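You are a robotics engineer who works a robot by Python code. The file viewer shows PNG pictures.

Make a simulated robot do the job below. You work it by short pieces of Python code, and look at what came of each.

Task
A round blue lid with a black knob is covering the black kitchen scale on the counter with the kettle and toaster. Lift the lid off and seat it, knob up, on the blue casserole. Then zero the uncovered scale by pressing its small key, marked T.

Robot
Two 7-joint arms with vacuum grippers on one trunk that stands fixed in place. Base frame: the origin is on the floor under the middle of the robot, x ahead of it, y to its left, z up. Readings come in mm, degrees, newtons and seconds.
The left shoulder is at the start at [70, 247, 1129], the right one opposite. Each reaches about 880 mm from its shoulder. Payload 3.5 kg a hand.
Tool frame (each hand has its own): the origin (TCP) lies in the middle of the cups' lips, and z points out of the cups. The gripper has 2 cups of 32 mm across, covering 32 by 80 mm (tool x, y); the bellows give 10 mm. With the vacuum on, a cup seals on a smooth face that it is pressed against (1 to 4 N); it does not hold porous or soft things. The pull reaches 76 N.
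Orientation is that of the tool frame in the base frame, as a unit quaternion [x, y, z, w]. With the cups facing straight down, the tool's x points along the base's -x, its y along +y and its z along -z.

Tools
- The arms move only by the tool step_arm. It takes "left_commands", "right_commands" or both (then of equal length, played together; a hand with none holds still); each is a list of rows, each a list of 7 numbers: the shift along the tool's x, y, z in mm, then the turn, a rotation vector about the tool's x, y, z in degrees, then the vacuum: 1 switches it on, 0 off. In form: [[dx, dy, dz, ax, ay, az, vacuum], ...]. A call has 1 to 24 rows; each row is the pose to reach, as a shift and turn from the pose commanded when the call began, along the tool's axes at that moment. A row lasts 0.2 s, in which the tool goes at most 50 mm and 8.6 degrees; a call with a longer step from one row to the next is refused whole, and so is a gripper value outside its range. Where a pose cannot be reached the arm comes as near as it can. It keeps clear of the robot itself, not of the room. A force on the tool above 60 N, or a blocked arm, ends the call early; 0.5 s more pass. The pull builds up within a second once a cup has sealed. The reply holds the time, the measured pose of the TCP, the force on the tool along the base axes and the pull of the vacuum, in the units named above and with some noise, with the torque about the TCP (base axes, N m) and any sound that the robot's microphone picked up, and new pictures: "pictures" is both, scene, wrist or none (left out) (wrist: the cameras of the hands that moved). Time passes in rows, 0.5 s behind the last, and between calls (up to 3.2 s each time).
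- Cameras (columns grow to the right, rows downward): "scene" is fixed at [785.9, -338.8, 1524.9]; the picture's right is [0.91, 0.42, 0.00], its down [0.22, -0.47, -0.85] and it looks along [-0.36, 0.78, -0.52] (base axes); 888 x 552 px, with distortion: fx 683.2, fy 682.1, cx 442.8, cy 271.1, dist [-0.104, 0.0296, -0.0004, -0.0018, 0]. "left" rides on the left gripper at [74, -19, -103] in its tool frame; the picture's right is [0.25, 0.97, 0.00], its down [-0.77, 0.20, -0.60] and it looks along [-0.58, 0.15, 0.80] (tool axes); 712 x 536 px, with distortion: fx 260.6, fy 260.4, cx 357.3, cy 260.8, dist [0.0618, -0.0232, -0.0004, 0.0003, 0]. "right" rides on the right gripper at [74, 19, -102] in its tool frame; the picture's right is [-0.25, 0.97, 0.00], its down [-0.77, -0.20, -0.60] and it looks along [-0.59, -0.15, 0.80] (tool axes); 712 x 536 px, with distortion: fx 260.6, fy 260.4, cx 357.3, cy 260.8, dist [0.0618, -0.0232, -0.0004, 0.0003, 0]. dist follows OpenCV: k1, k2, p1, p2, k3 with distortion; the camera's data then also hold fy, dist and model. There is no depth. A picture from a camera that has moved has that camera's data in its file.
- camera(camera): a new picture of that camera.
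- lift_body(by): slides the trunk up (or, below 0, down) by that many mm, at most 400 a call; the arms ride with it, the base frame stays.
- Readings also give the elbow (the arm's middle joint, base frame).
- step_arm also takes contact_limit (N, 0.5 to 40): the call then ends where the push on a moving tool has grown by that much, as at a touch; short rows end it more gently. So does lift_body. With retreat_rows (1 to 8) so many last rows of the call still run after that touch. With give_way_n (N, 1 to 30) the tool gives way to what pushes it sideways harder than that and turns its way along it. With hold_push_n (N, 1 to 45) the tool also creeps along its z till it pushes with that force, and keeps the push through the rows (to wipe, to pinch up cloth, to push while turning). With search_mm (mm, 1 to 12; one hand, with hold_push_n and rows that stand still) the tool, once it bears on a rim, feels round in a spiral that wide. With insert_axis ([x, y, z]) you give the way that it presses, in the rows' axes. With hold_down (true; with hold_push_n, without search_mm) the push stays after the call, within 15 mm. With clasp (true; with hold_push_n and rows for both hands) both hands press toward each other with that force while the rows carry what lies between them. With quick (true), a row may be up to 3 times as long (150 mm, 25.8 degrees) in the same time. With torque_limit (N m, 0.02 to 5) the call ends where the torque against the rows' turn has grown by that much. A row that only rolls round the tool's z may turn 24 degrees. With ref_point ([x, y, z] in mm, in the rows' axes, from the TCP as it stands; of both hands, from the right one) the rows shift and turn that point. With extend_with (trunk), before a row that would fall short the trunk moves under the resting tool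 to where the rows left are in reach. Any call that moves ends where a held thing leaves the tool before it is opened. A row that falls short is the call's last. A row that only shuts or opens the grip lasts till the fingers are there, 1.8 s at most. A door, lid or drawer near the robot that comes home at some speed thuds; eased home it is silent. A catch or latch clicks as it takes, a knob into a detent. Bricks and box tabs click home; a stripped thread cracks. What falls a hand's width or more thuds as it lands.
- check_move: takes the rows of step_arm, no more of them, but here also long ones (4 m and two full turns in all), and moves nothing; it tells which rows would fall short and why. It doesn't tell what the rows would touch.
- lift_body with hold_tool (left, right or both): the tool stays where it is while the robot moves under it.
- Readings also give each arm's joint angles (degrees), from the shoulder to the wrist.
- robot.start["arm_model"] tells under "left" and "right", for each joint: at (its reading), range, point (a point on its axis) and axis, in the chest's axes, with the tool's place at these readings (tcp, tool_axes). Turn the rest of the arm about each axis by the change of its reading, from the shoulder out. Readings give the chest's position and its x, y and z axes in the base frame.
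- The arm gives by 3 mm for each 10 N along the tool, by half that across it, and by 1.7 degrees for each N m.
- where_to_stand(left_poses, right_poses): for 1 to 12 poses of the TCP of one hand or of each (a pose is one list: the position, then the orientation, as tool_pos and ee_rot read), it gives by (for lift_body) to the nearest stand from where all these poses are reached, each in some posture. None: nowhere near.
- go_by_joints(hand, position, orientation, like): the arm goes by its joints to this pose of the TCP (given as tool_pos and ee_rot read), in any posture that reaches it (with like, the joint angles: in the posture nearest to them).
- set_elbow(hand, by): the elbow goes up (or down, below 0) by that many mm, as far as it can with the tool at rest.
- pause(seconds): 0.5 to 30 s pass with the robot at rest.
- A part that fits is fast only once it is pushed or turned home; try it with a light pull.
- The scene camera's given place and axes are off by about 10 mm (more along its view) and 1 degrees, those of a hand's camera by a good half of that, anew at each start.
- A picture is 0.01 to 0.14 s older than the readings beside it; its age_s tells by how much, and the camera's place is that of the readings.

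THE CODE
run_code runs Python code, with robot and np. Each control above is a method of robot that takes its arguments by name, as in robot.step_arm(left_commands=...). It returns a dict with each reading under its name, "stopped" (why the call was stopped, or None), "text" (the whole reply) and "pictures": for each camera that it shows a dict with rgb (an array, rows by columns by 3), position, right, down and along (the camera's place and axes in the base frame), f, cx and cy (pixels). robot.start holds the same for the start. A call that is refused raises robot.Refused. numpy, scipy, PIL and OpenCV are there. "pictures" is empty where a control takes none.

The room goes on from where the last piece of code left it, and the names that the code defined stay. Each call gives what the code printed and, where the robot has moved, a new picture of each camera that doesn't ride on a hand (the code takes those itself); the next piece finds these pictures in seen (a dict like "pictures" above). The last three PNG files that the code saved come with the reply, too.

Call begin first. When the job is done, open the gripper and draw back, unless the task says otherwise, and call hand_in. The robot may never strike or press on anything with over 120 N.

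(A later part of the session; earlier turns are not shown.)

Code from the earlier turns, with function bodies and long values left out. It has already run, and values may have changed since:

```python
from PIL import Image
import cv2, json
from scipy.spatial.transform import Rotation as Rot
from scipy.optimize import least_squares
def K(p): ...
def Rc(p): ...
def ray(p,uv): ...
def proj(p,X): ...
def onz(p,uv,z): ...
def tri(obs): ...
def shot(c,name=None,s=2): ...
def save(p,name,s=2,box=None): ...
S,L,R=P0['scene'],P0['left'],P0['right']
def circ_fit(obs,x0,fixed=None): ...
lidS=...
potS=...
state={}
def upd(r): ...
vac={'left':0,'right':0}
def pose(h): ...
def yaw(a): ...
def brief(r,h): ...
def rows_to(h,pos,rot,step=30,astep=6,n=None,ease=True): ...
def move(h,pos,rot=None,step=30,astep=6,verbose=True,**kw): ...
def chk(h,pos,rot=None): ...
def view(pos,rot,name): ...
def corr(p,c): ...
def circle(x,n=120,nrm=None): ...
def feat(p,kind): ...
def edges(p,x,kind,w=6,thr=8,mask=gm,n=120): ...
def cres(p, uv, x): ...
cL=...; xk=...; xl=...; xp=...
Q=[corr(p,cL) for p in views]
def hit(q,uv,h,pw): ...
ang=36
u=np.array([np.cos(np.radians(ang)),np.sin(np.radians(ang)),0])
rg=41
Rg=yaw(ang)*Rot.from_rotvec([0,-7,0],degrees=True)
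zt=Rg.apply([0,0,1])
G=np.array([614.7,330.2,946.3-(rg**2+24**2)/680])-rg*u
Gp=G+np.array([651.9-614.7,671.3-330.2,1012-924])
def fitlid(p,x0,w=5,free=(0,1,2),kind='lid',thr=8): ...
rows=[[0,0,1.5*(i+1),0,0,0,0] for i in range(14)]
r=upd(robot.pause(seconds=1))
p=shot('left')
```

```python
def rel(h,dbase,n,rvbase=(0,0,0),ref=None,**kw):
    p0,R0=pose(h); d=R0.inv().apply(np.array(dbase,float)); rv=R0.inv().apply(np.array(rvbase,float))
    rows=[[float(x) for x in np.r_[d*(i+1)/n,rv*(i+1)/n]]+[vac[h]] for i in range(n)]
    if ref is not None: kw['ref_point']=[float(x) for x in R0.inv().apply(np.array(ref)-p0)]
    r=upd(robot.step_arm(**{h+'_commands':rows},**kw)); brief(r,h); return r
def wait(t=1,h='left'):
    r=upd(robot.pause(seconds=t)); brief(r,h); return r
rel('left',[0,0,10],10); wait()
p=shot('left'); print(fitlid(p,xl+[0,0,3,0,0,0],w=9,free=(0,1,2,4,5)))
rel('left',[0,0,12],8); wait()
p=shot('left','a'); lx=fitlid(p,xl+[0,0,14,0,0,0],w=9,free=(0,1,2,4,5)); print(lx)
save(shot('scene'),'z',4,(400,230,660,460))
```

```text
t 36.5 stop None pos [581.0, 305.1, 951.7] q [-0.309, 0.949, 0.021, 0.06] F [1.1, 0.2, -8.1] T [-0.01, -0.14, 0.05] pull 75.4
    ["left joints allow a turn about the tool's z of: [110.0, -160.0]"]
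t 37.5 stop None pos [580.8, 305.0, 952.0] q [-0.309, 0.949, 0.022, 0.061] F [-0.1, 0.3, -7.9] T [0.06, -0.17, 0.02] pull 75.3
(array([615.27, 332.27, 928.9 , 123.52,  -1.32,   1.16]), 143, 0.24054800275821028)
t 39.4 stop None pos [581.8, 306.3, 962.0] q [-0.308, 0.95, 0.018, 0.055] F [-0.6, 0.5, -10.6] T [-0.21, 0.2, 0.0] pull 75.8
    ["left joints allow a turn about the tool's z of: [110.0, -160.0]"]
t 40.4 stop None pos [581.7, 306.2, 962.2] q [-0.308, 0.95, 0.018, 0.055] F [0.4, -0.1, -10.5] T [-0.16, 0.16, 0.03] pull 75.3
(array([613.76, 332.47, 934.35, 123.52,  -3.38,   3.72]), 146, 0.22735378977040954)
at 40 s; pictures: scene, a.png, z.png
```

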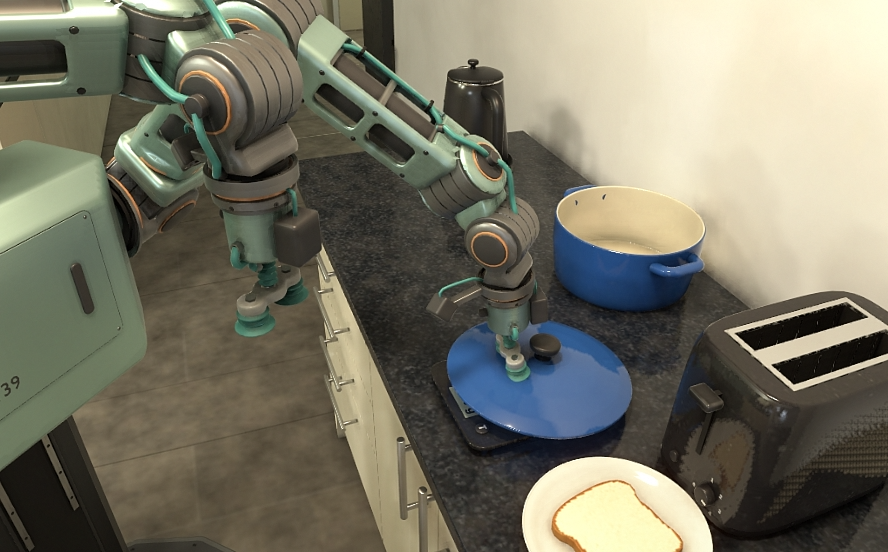

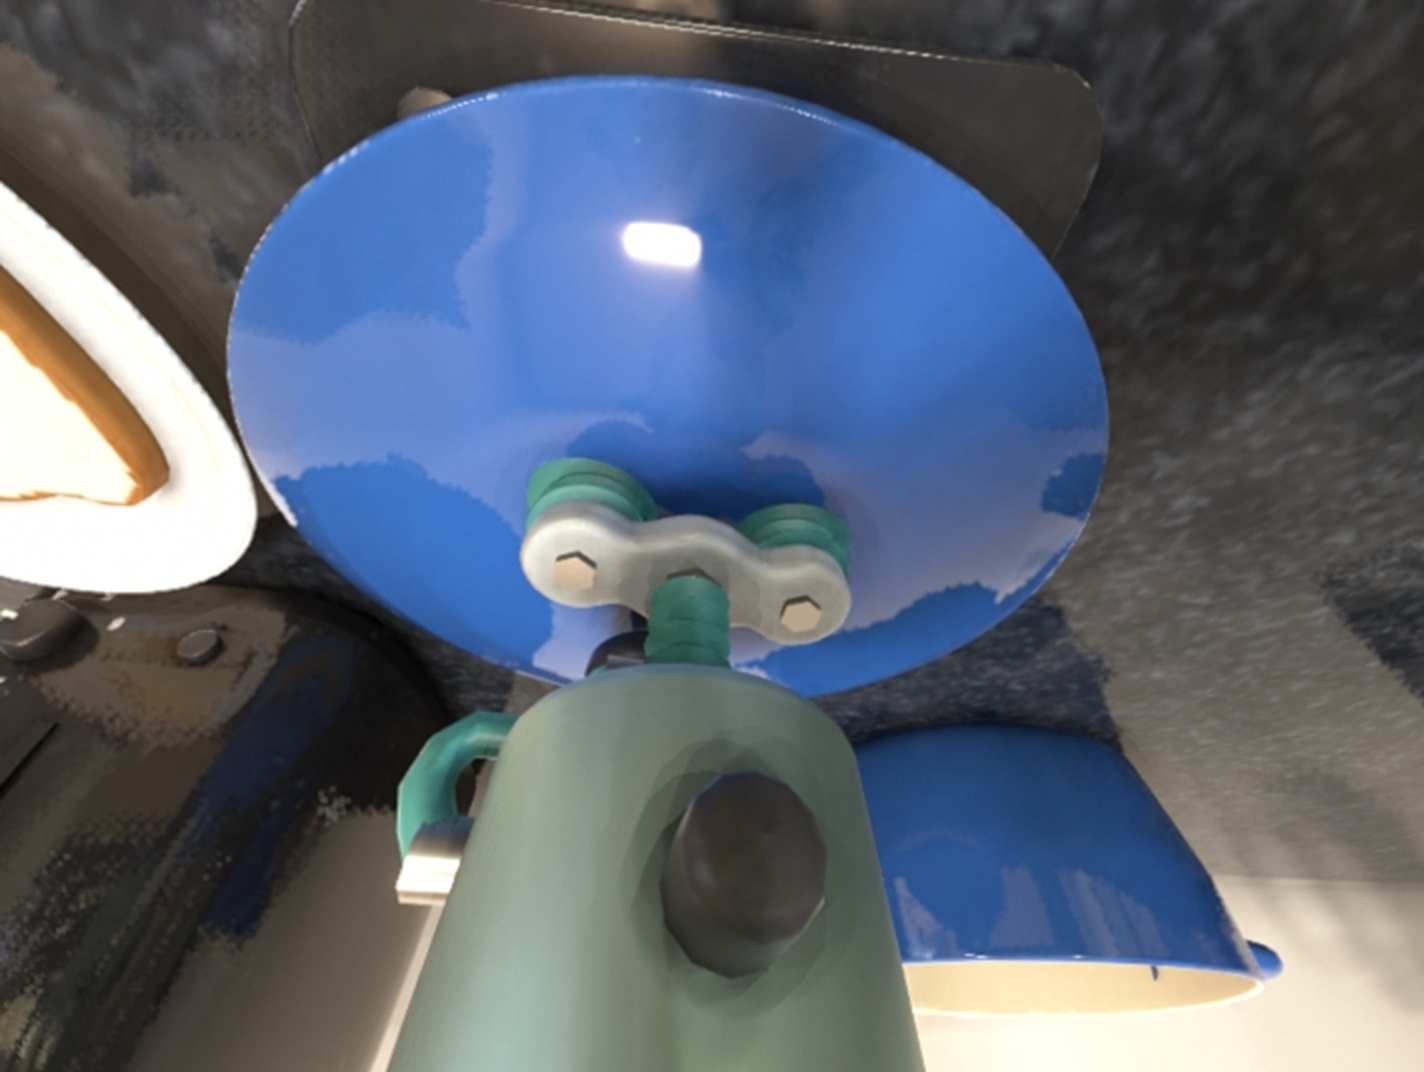

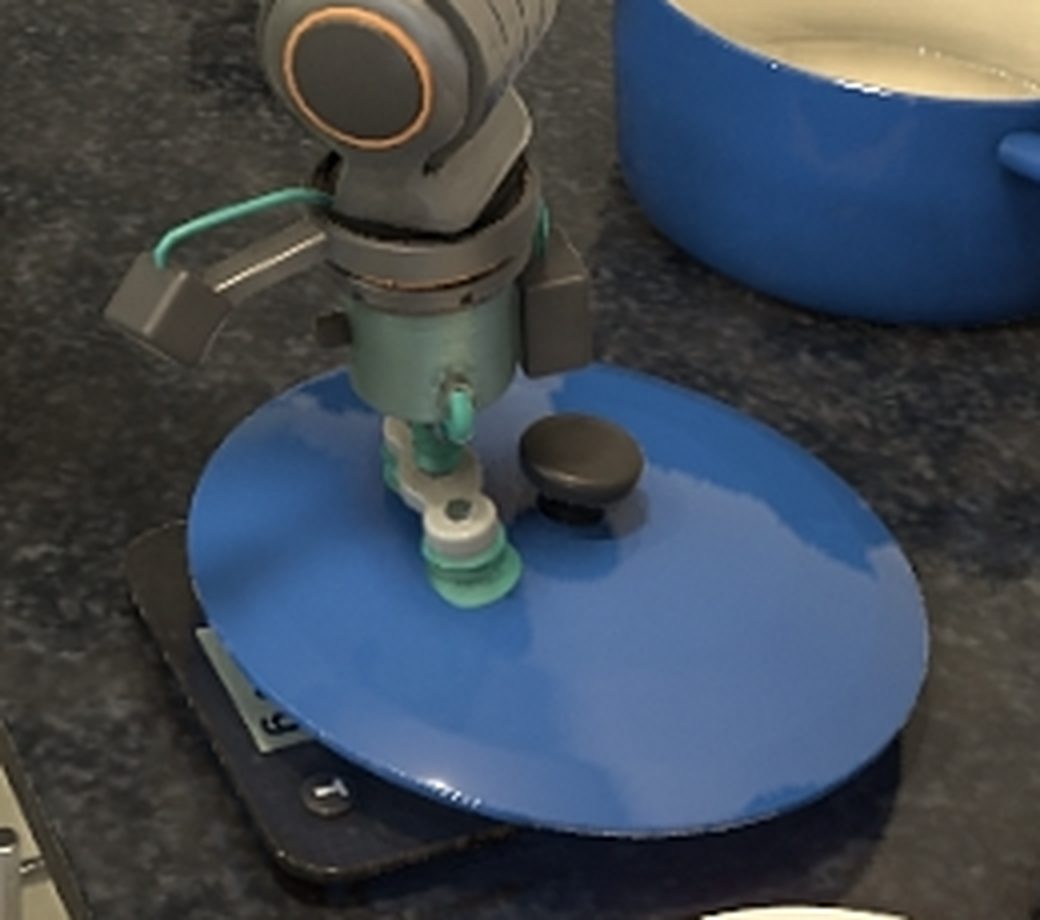

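```python
rel('left',[0,0,8],12,rvbase=(3.2,-4.0,0)); wait()
p=shot('left'); lx=fitlid(p,[614,332,944,123.52,-1.5,1.5],w=9,free=(0,1,2,4,5)); print(lx)
rel('left',[0,0,15],10); wait(2)
p=shot('left','a'); lx=fitlid(p,lx[0]+[0,0,15,0,0,0],w=9,free=(0,1,2,4,5)); print(lx)
save(shot('scene'),'z',4,(400,230,660,460))
```

```text
t 43.9 stop None pos [580.5, 306.0, 975.1] q [-0.307, 0.946, 0.036, 0.099] F [-0.7, -1.1, -11.2] T [-0.43, 0.25, -0.04] pull 74.8
    ["left joints allow a turn about the tool's z of: [60.0, -150.0]"]
t 44.9 stop None pos [580.6, 306.1, 974.9] q [-0.307, 0.946, 0.036, 0.099] F [-0.3, -0.1, -11.8] T [-0.41, 0.25, -0.07] pull 75.2
(array([614.99, 334.36, 946.97, 123.52,  -1.15,   0.99]), 148, 0.21906993936408747)
t 47.2 stop None pos [581.5, 304.5, 989.9] q [-0.307, 0.946, 0.036, 0.099] F [-1.3, 0.6, -11.8] T [-0.45, 0.26, -0.04] pull 75.5
    ["left joints allow a turn about the tool's z of: [60.0, -150.0]"]
t 49.2 stop None pos [581.5, 304.5, 989.6] q [-0.307, 0.946, 0.036, 0.098] F [0.4, 0.6, -11.2] T [-0.4, 0.26, -0.02] pull 75.6
(array([615.28, 332.93, 962.15, 123.52,  -1.61,   1.52]), 149, 0.27070534426986326)
at 49 s; pictures: scene, a.png, z.png
```

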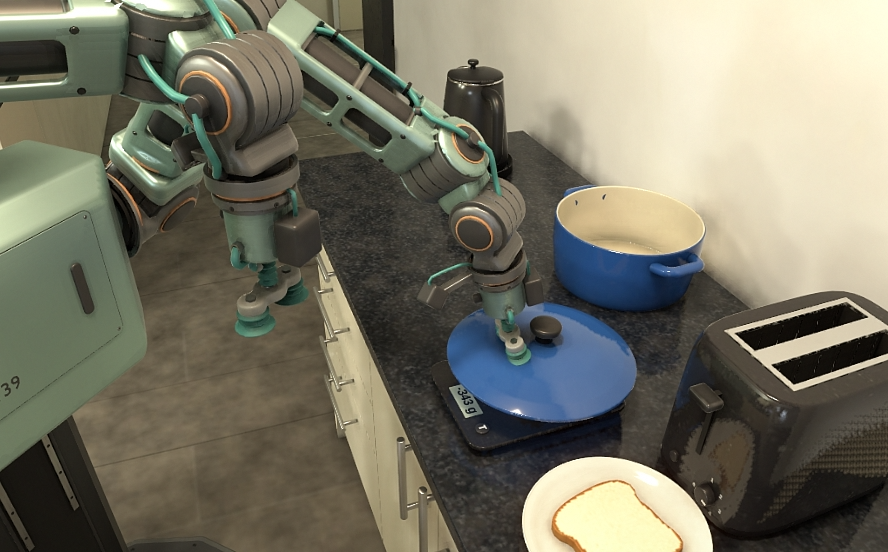

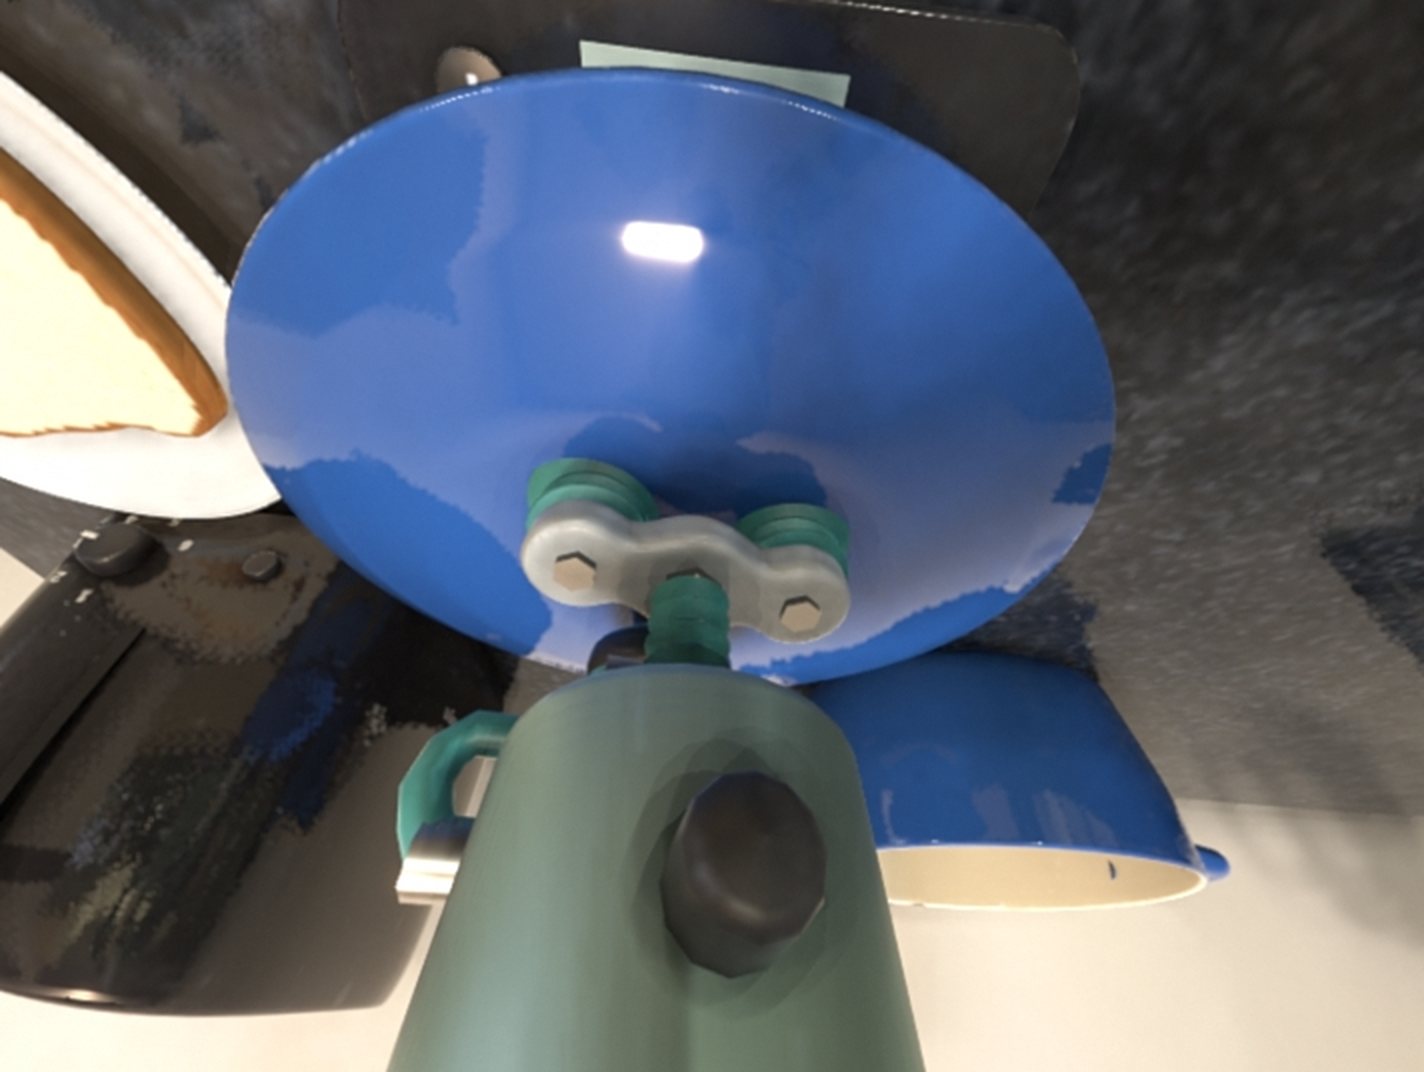

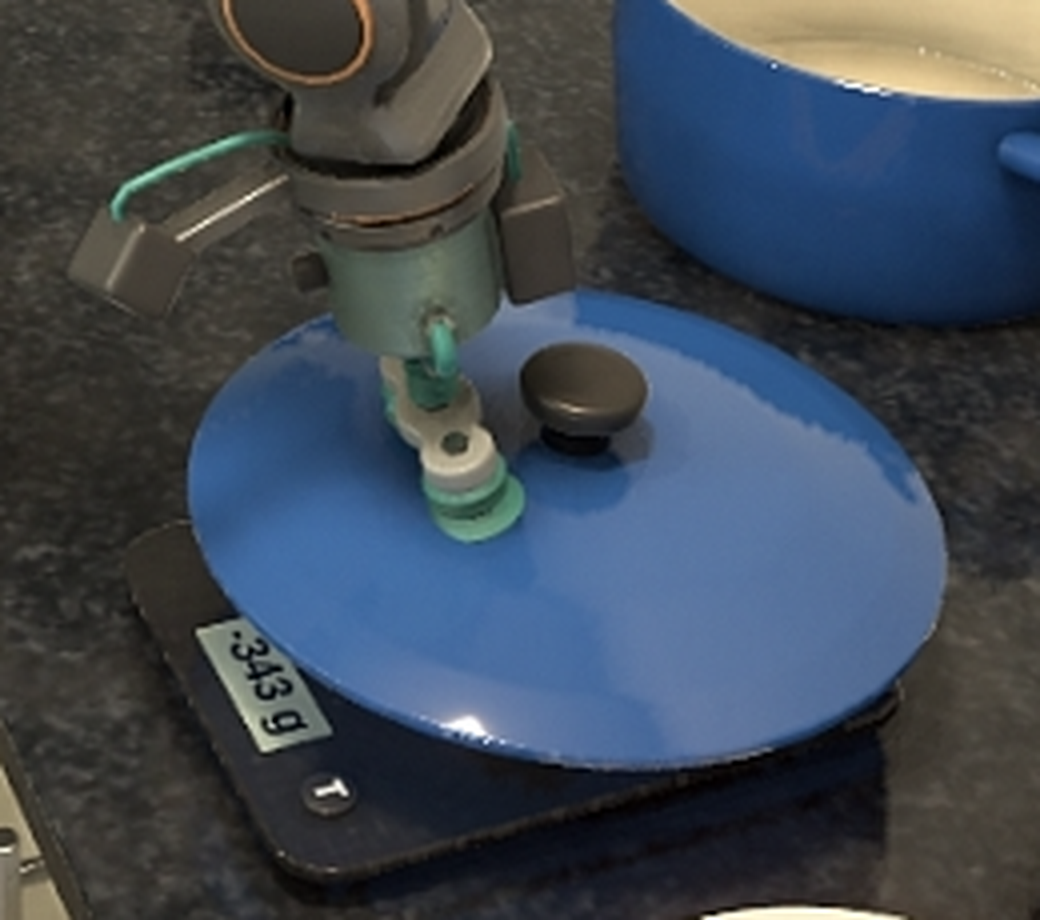

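```python
def lid_in_tool(lx):
    p0,R0=pose('left'); n=Rot.from_rotvec([lx[4],lx[5],0],degrees=True).apply([0,0,1])
    return R0.inv().apply(lx[:3]-p0),R0.inv().apply(n)
def lid_pred(ct,nt):
    p0,R0=pose('left'); n=R0.apply(nt)
    return np.r_[p0+R0.apply(ct),123.52,-np.degrees(n[1]),np.degrees(n[0])]
ct,nt=lid_in_tool(lx[0]); print(ct,nt)
def look(name=None):
    global ct,nt,lx,p
    r=upd(robot.camera(camera='left')); p=r['pictures']['left']
    if name: save(p,name)
    lx,n,sd=fitlid(p,lid_pred(ct,nt),w=6,free=(0,1,2,4,5)); ct,nt=lid_in_tool(lx)
    print('lid',lx,n,round(sd,2),'in tool',ct,np.degrees(nt[:2]))
look()
rel('left',[-3,5,40],16,rvbase=(1.5,-1.5,0)); look()
rel('left',[-3,10,55],16); wait(); look('a')
```

```text
[-37.38   2.92  36.01] [-0.24  0.02 -0.97]
lid [615.27 332.94 962.14 123.52  -1.62   1.52] 149 0.27 in tool [-37.38   2.93  36.02] [-14.01   0.87]
t 52.7 stop None pos [577.7, 310.8, 1032.2] q [-0.304, 0.944, 0.044, 0.117] F [0.6, 0.5, -11.8] T [-0.46, 0.32, -0.01] pull 75.9
    ["left joints allow a turn about the tool's z of: [40.0, -150.0]"]
lid [ 610.48  337.84 1005.22  123.52   -0.3     0.4 ] 137 0.24 in tool [-34.38   2.45  36.68] [-14.68   0.7 ]
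t 56.3 stop None pos [575.3, 320.5, 1084.8] q [-0.304, 0.944, 0.044, 0.116] F [-0.2, 0.4, -11.5] T [-0.42, 0.3, -0.07] pull 75.6
    ["left joints allow a turn about the tool's z of: [60.0, -160.0]"]
t 57.3 stop None pos [575.4, 320.5, 1084.7] q [-0.304, 0.944, 0.044, 0.116] F [1.0, -0.7, -11.4] T [-0.44, 0.32, -0.05] pull 75.1
lid [ 608.47  348.02 1057.69  123.52   -0.77    0.8 ] 140 0.4 in tool [-34.94   2.64  36.77] [-15.16   0.88]
at 57 s; pictures: scene, a.png
```

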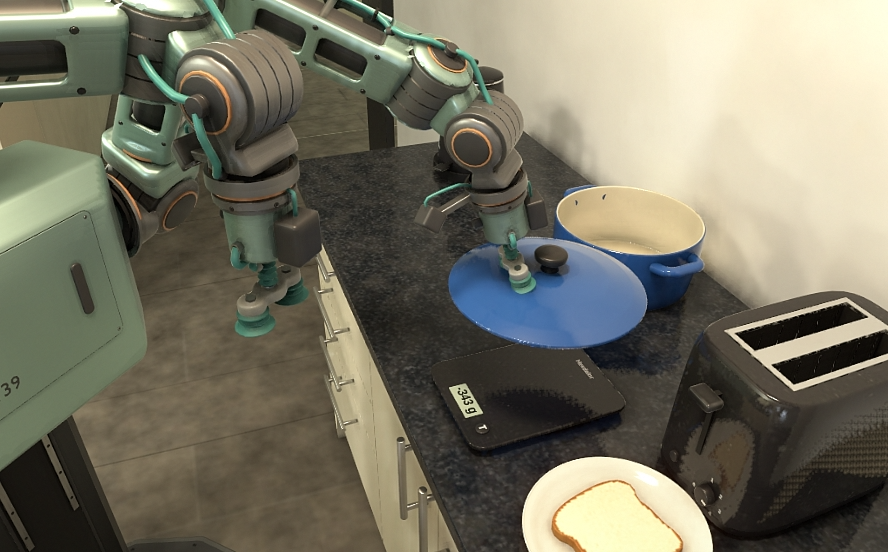

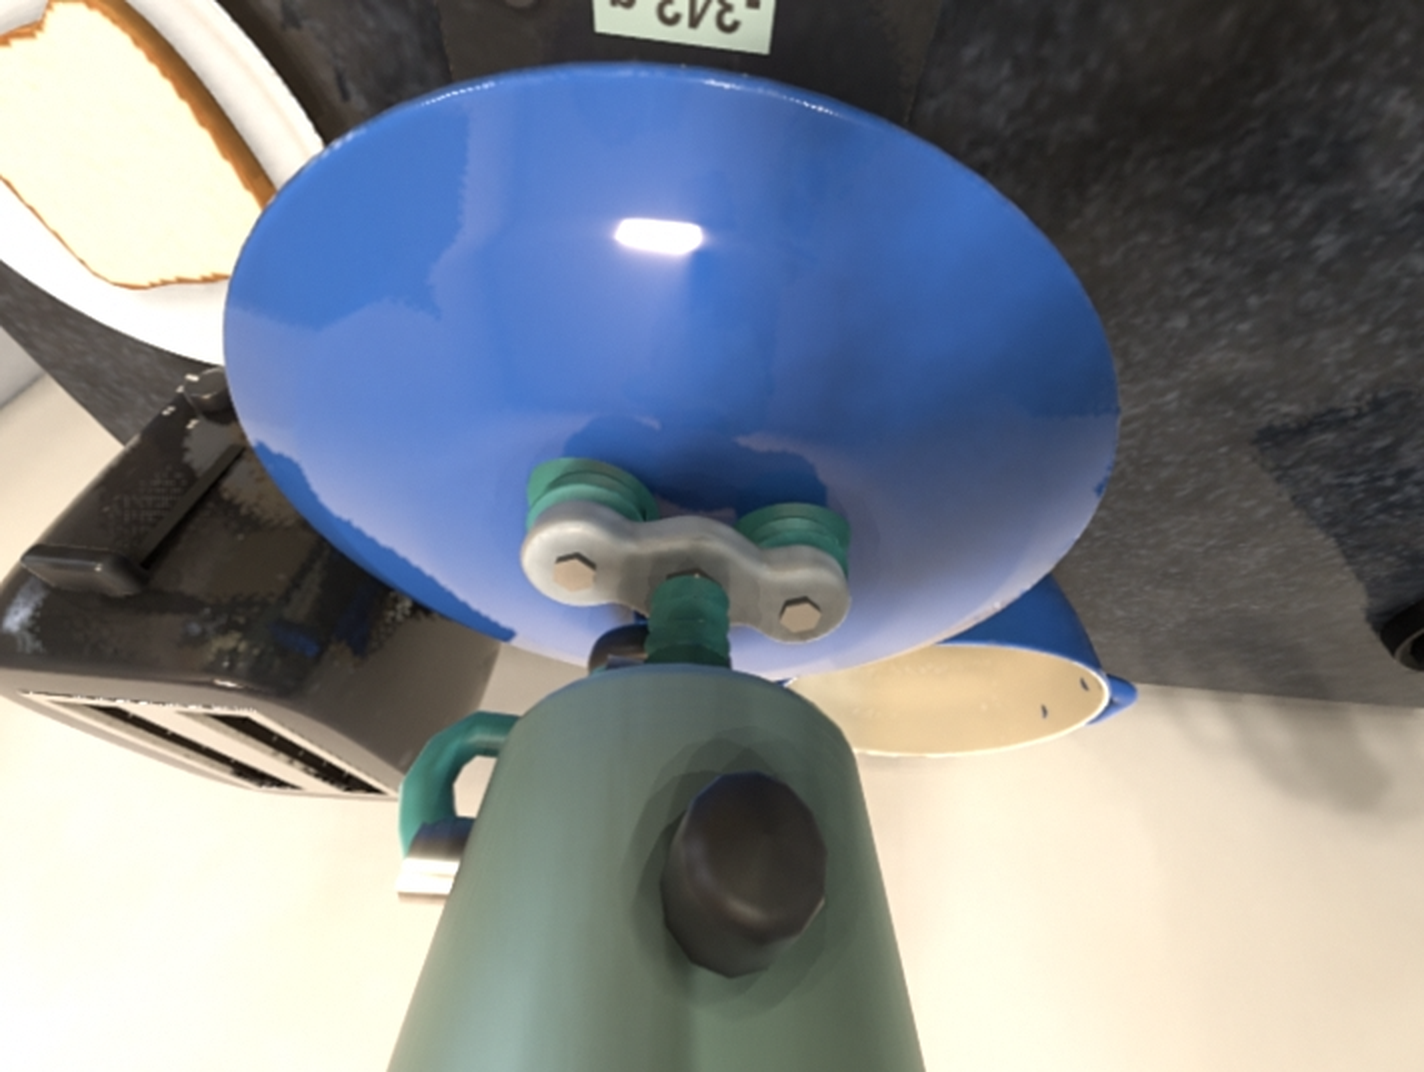

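```python
Wp=onz(Q[7],np.array([(300,559),(500,557),(1000,553),(1300,553)])/2,895); print(Wp, [( (w[0]+w[1])-(xp[0]+xp[1]))/2**.5 for w in Wp])
rel('left',[0,150,0],16); look()
d=np.array([642,662,1055])-lx[:3]
rel('left',d,22); look('a')
print(state['left_elbow'],state['left_joint angles'])
save(shot('scene'),'z',4,(500,100,760,330))
```

```text
[[1022.97  519.57  895.  ]
 [ 896.12  644.55  895.  ]
 [ 569.34  965.58  895.  ]
 [ 384.87 1149.92  895.  ]] [np.float64(155.12464310062313), np.float64(153.80390970322654), np.float64(149.74045999505202), np.float64(149.641556339801)]
t 61.0 stop None pos [576.1, 470.3, 1085.1] q [-0.304, 0.944, 0.044, 0.116] F [-0.4, 0.6, -10.9] T [-0.47, 0.3, -0.06] pull 75.7
    ["left joints allow a turn about the tool's z of: [220.0, -190.0]"]
lid [ 607.68  497.17 1056.52  123.52   -1.14    1.4 ] 146 0.35 in tool [-33.02   2.97  37.91] [-15.84   0.83]
t 66.0 stop None pos [610.0, 636.3, 1083.3] q [-0.305, 0.944, 0.045, 0.116] F [0.1, -0.3, -11.2] T [-0.42, 0.29, -0.03] pull 75.7
    ["left joints allow a turn about the tool's z of: [240.0, -240.0]"]
lid [ 642.16  662.42 1054.39  123.52   -1.75    2.24] 99 0.39 in tool [-32.96   1.88  38.25] [-16.86   0.92]
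[313.0, 406.7, 1341.4] [135.0, 23.7, -34.6, 57.9, -18.2, -57.3, 13.5]
at 66 s; pictures: scene, a.png, z.png
```

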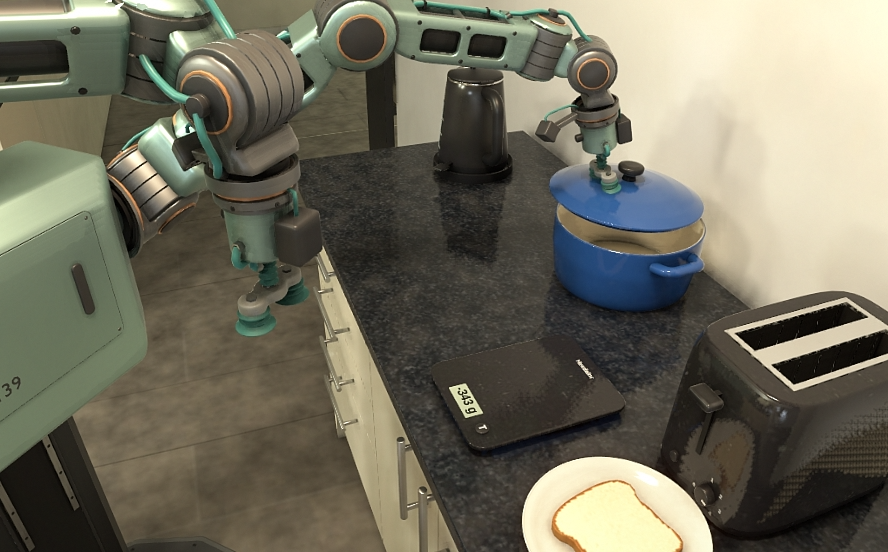

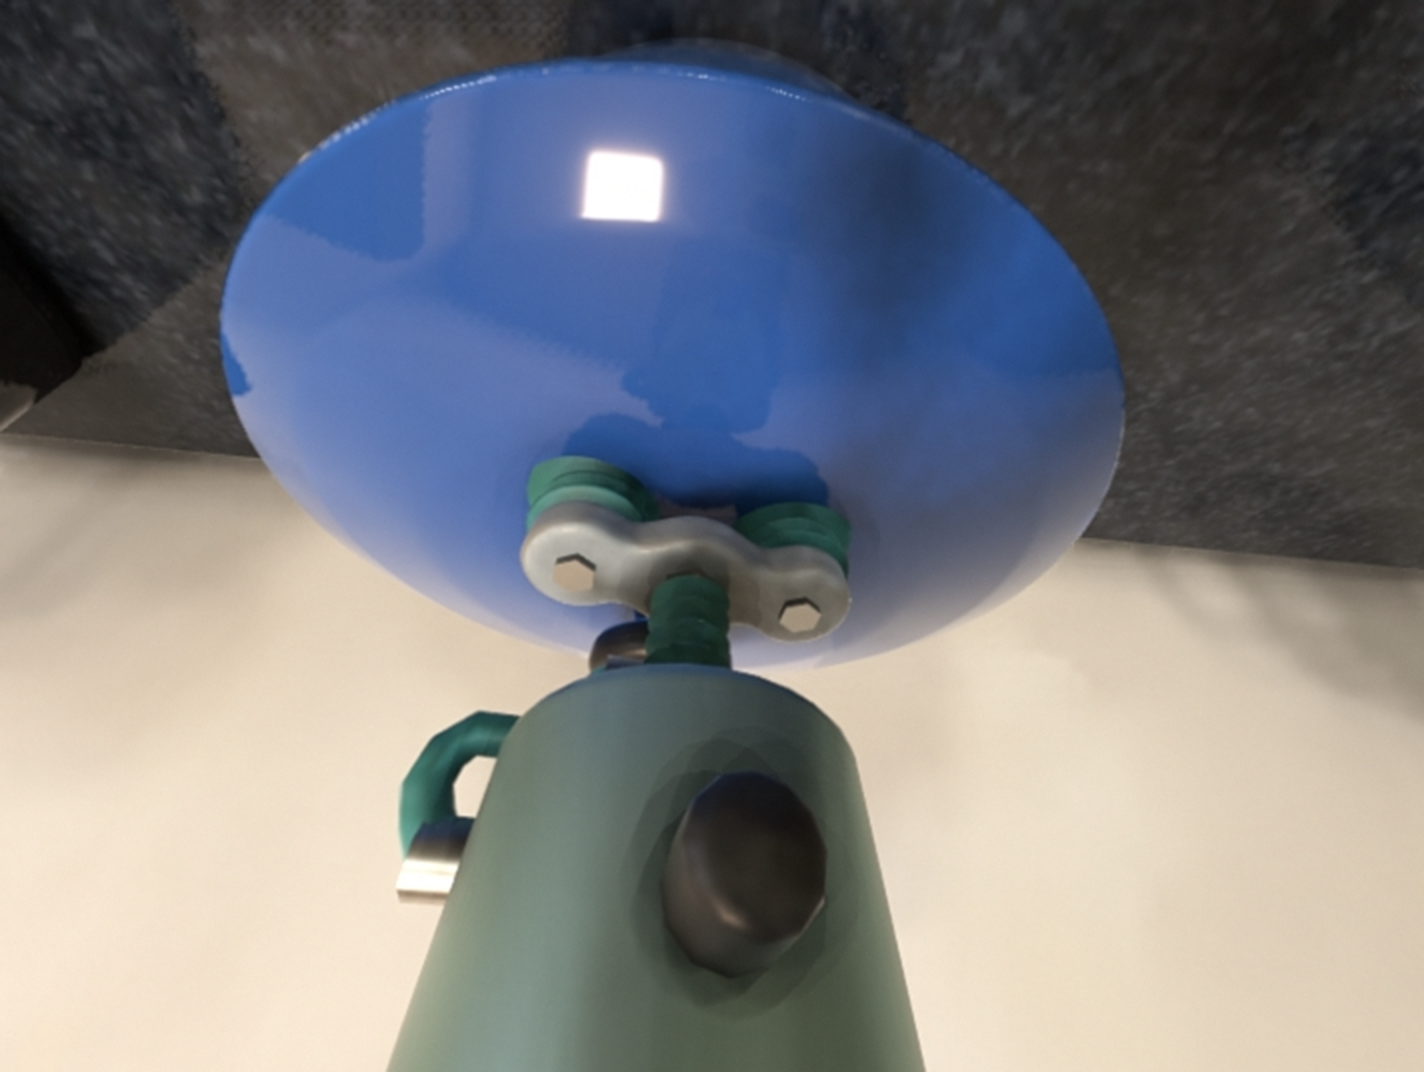

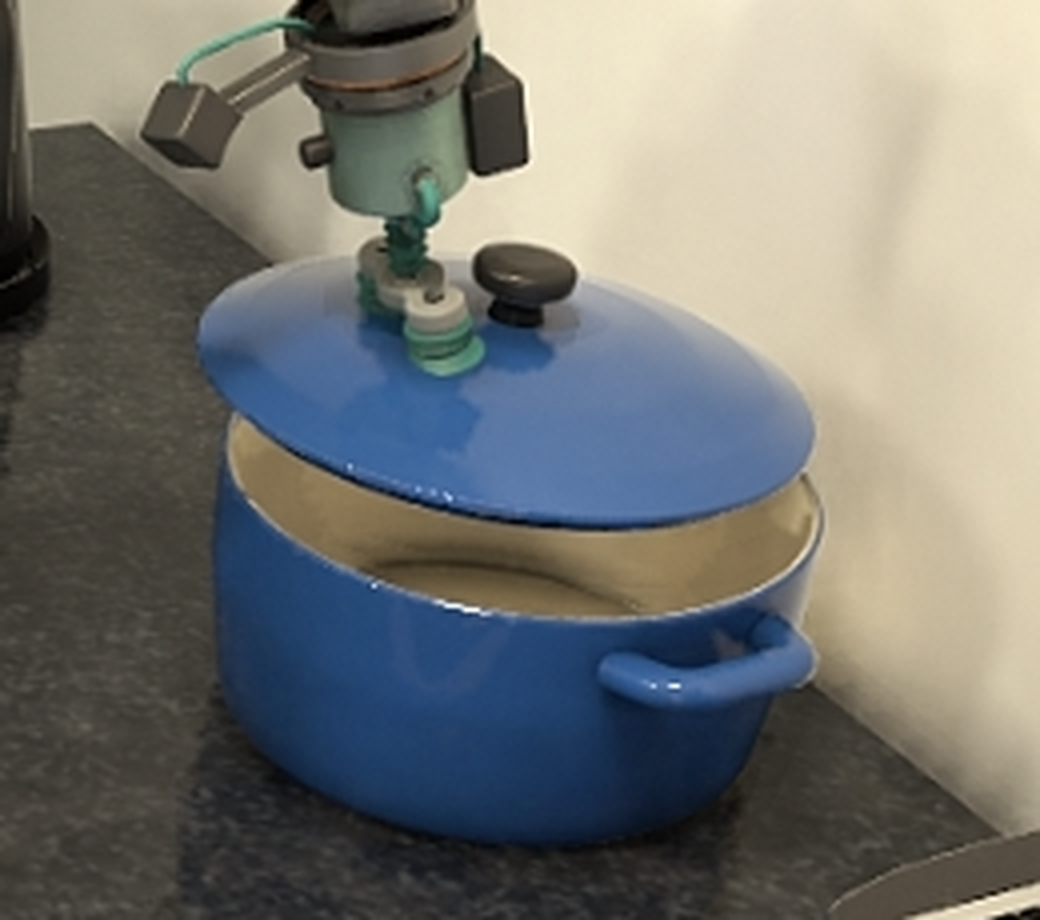

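```python
cS=np.zeros(6)
def resS(c,E1,E2,k=1):
    q=corr(S,c)
    return np.r_[cres(q,E1,xl),cres(q,E2,xp),k*(proj(q,xk)[0]-[541.3,347.0]),c[:3]/1.0,c[3:]/10]
s=least_squares(resS,cS,args=(lidS,potS)); cS=s.x
for w in (4,3):
    q=corr(S,cS); E1=edges(q,xl,'lid',w,mask=None); E2=edges(q,xp,'pot',w,thr=20,mask=None)
    s=least_squares(resS,cS,args=(E1,E2),loss='soft_l1',f_scale=.7); cS=s.x
print(cS,np.std(s.fun),len(E1),len(E2))
def scene_lid(x0,name='z',free=(0,1,2)):
    ps=shot('scene'); q=corr(ps,cS); x=np.array(x0,float).copy(); free=list(free)
    im=cv2.resize(ps['rgb'][100:330,500:760],None,fx=5,fy=5,interpolation=cv2.INTER_CUBIC)
    for X,col in ((circle(x,90),(255,0,0)),(circle(xp,90),(0,255,0))):
        for a in proj(q,X): cv2.circle(im,tuple(((a+.5-[500,100])*5).astype(int)),1,col,-1)
    n=Rot.from_rotvec([x[4],x[5],0],degrees=True).apply([0,0,1])
    a=proj(q,x[:3]+47*n)[0]; cv2.circle(im,tuple(((a+.5-[500,100])*5).astype(int)),3,(255,255,0),-1)
    Image.fromarray(im).save(name+'.png')
d=np.array([651.5,672.3,1036])-lx[:3]
rel('left',d,10,rvbase=(-lx[4]+0.2,-lx[5]-0.3,0),ref=lx[:3]); look('a')
scene_lid(lx)
```

```text
[  1.08   0.12   0.53  -3.09   4.52 -12.9 ] 0.2931814985446296 120 91
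t 69.1 stop None pos [617.5, 644.7, 1063.0] q [-0.306, 0.94, 0.052, 0.141] F [-0.3, -0.8, -11.4] T [-0.43, 0.3, -0.04] pull 75.7
    ["left joints allow a turn about the tool's z of: [250.0, -250.0]"]
lid [ 648.95  671.87 1037.42  123.52   -0.49    0.14] 82 0.35 in tool [-31.94   3.08  36.77] [-17.4    0.97]
at 69 s; pictures: scene, a.png, z.png
```

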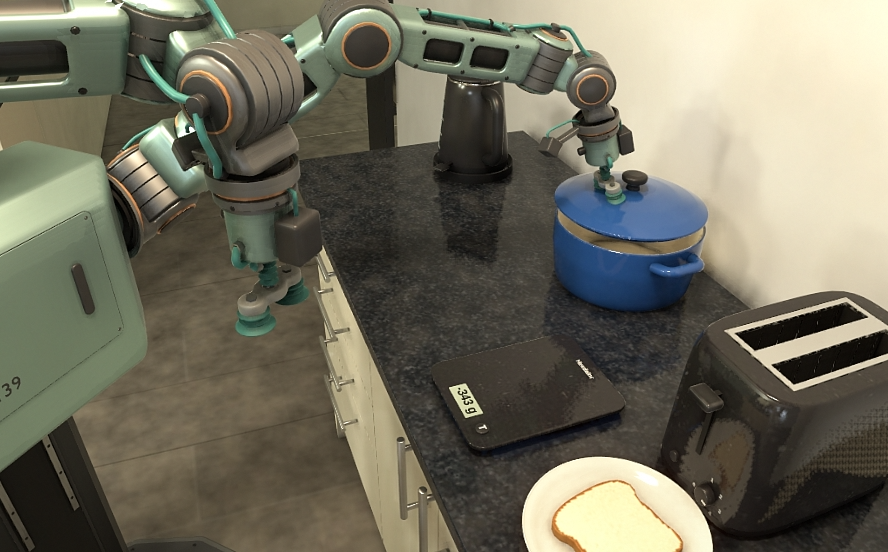

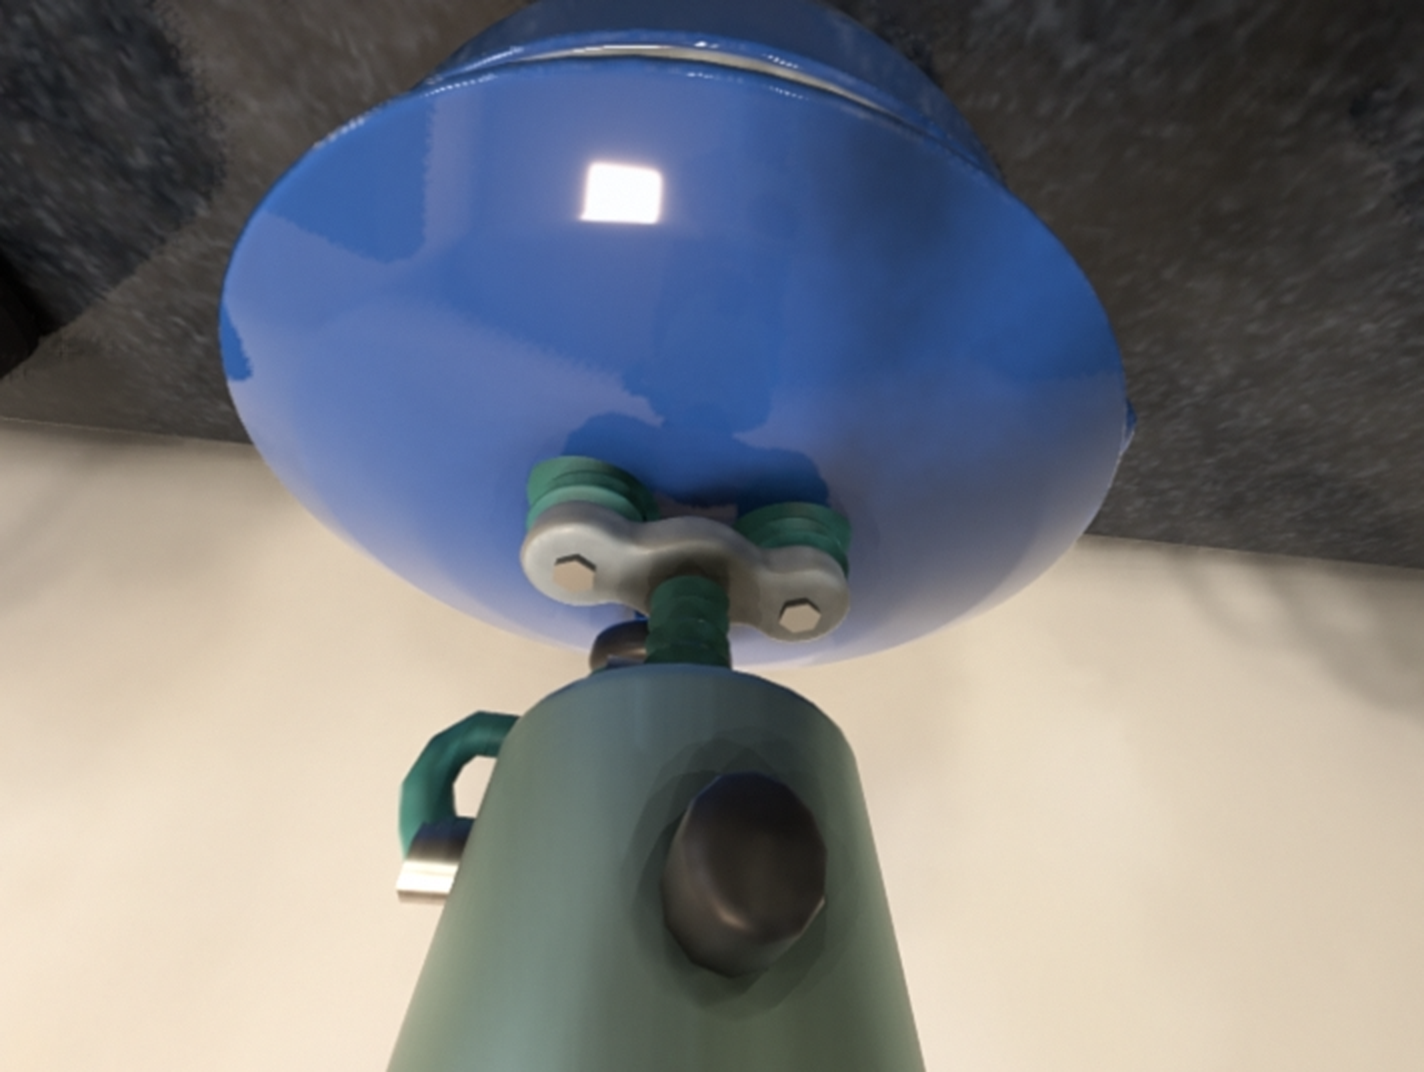

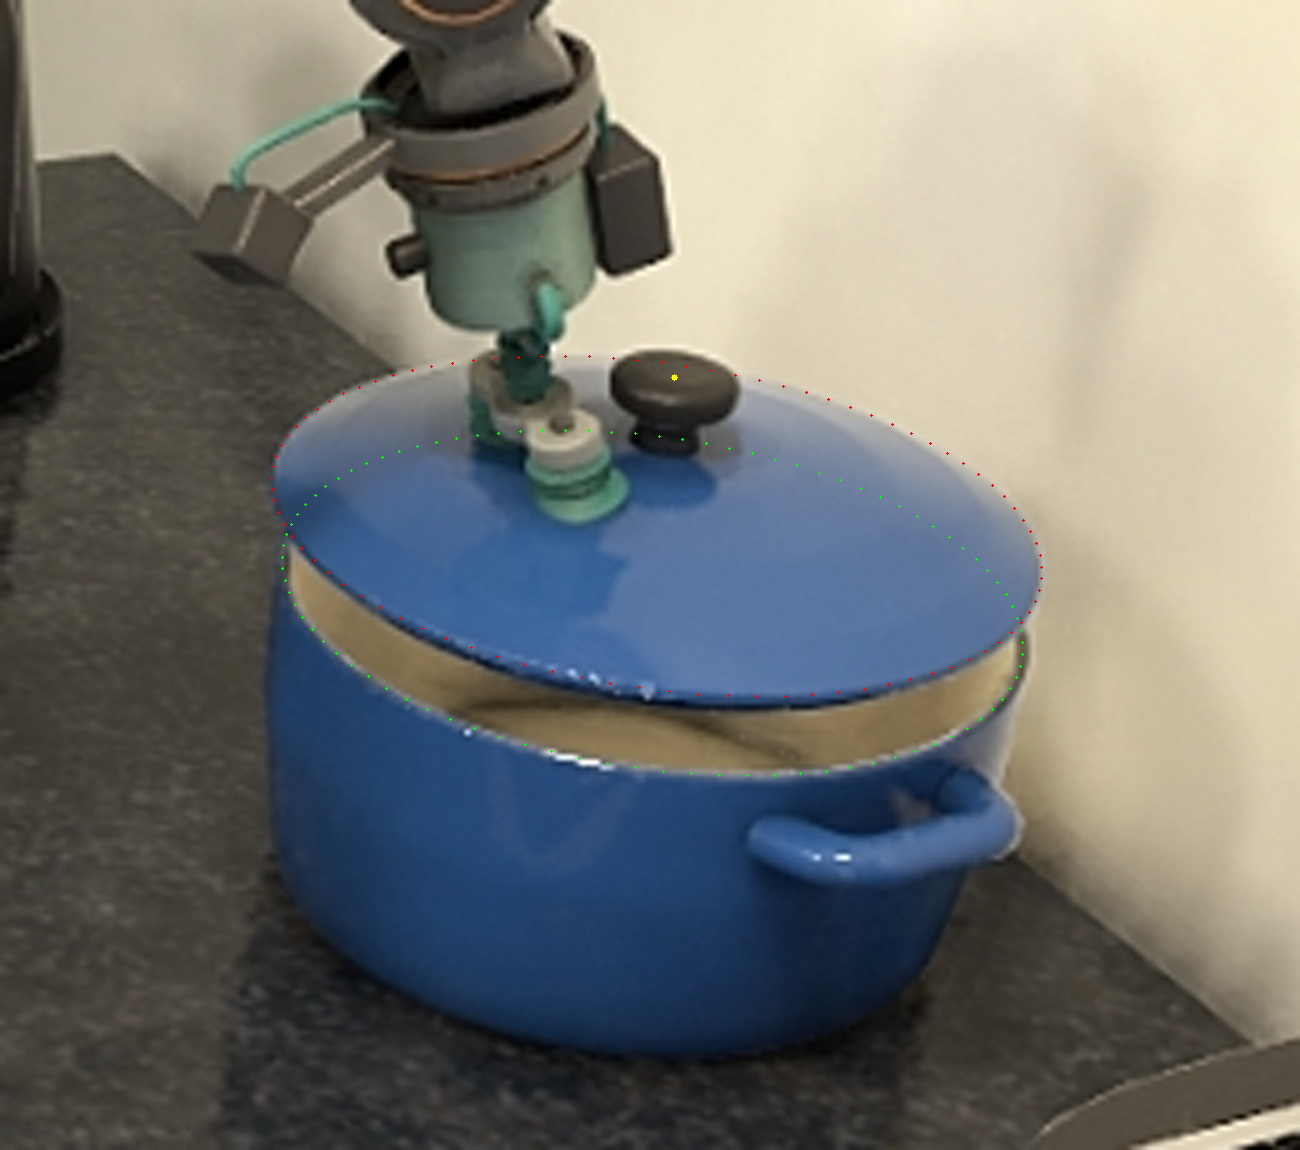

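```python
d=np.array([651.8,672.3,1027])-lx[:3]
rel('left',d,6,rvbase=(0.7,-0.5,0),ref=lx[:3]); look()
d=np.array([651.8,672.3,0])-lx[:3]; d[2]=0; print(d)
if np.linalg.norm(d)>1.0: rel('left',d,2); look()
rel('left',[0,0,-18],18,contact_limit=4); wait(0.6); look('a')
scene_lid(lx)
```

```text
t 70.7 stop None pos [620.1, 645.9, 1052.9] q [-0.304, 0.94, 0.057, 0.146] F [-0.6, 0.0, -11.0] T [-0.52, 0.33, -0.04] pull 75.0
    ["left joints allow a turn about the tool's z of: [240.0, -240.0]"]
lid [ 653.04  672.79 1026.95  123.52    0.11    0.05] 91 0.53 in tool [-32.34   1.9   37.84] [-17.68   0.94]
[-1.24 -0.49  0.  ]
t 71.4 stop None pos [617.7, 642.7, 1051.8] q [-0.304, 0.94, 0.057, 0.145] F [-0.2, -0.1, -12.6] T [-0.49, 0.34, -0.03] pull 75.2
    ["left joints allow a turn about the tool's z of: [240.0, -240.0]"]
lid [ 649.85  670.84 1026.74  123.52   -0.12   -0.89] 65 0.76 in tool [-32.77   3.38  36.99] [-16.97   1.71]
t 75.5 stop stopped in row 18 (left hand): the force on the tool changed by as much as was asked; the commanded pose now lies on the row's line, as far along as the tool got pos [617.7, 643.7, 1036.3] q [-0.305, 0.939, 0.056, 0.146] F [-0.3, -0.2, -11.5] T [-0.46, 0.24, -0.03] pull 75.1
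    ["left joints allow a turn about the tool's z of: [240.0, -240.0]", "stopped in row 18 (left hand): the force on the tool changed by as much as was asked; the commanded pose now lies on the row's line, as far along as the tool got"]
t 76.1 stop None pos [617.8, 643.7, 1036.4] q [-0.305, 0.939, 0.056, 0.146] F [0.2, 1.2, -11.0] T [-0.47, 0.29, -0.02] pull 75.1
lid [ 652.6   670.8  1011.65  123.52    0.23   -0.09] 82 0.39 in tool [-34.29   0.96  37.17] [-17.48   0.79]
at 76 s; pictures: scene, a.png, z.png
```

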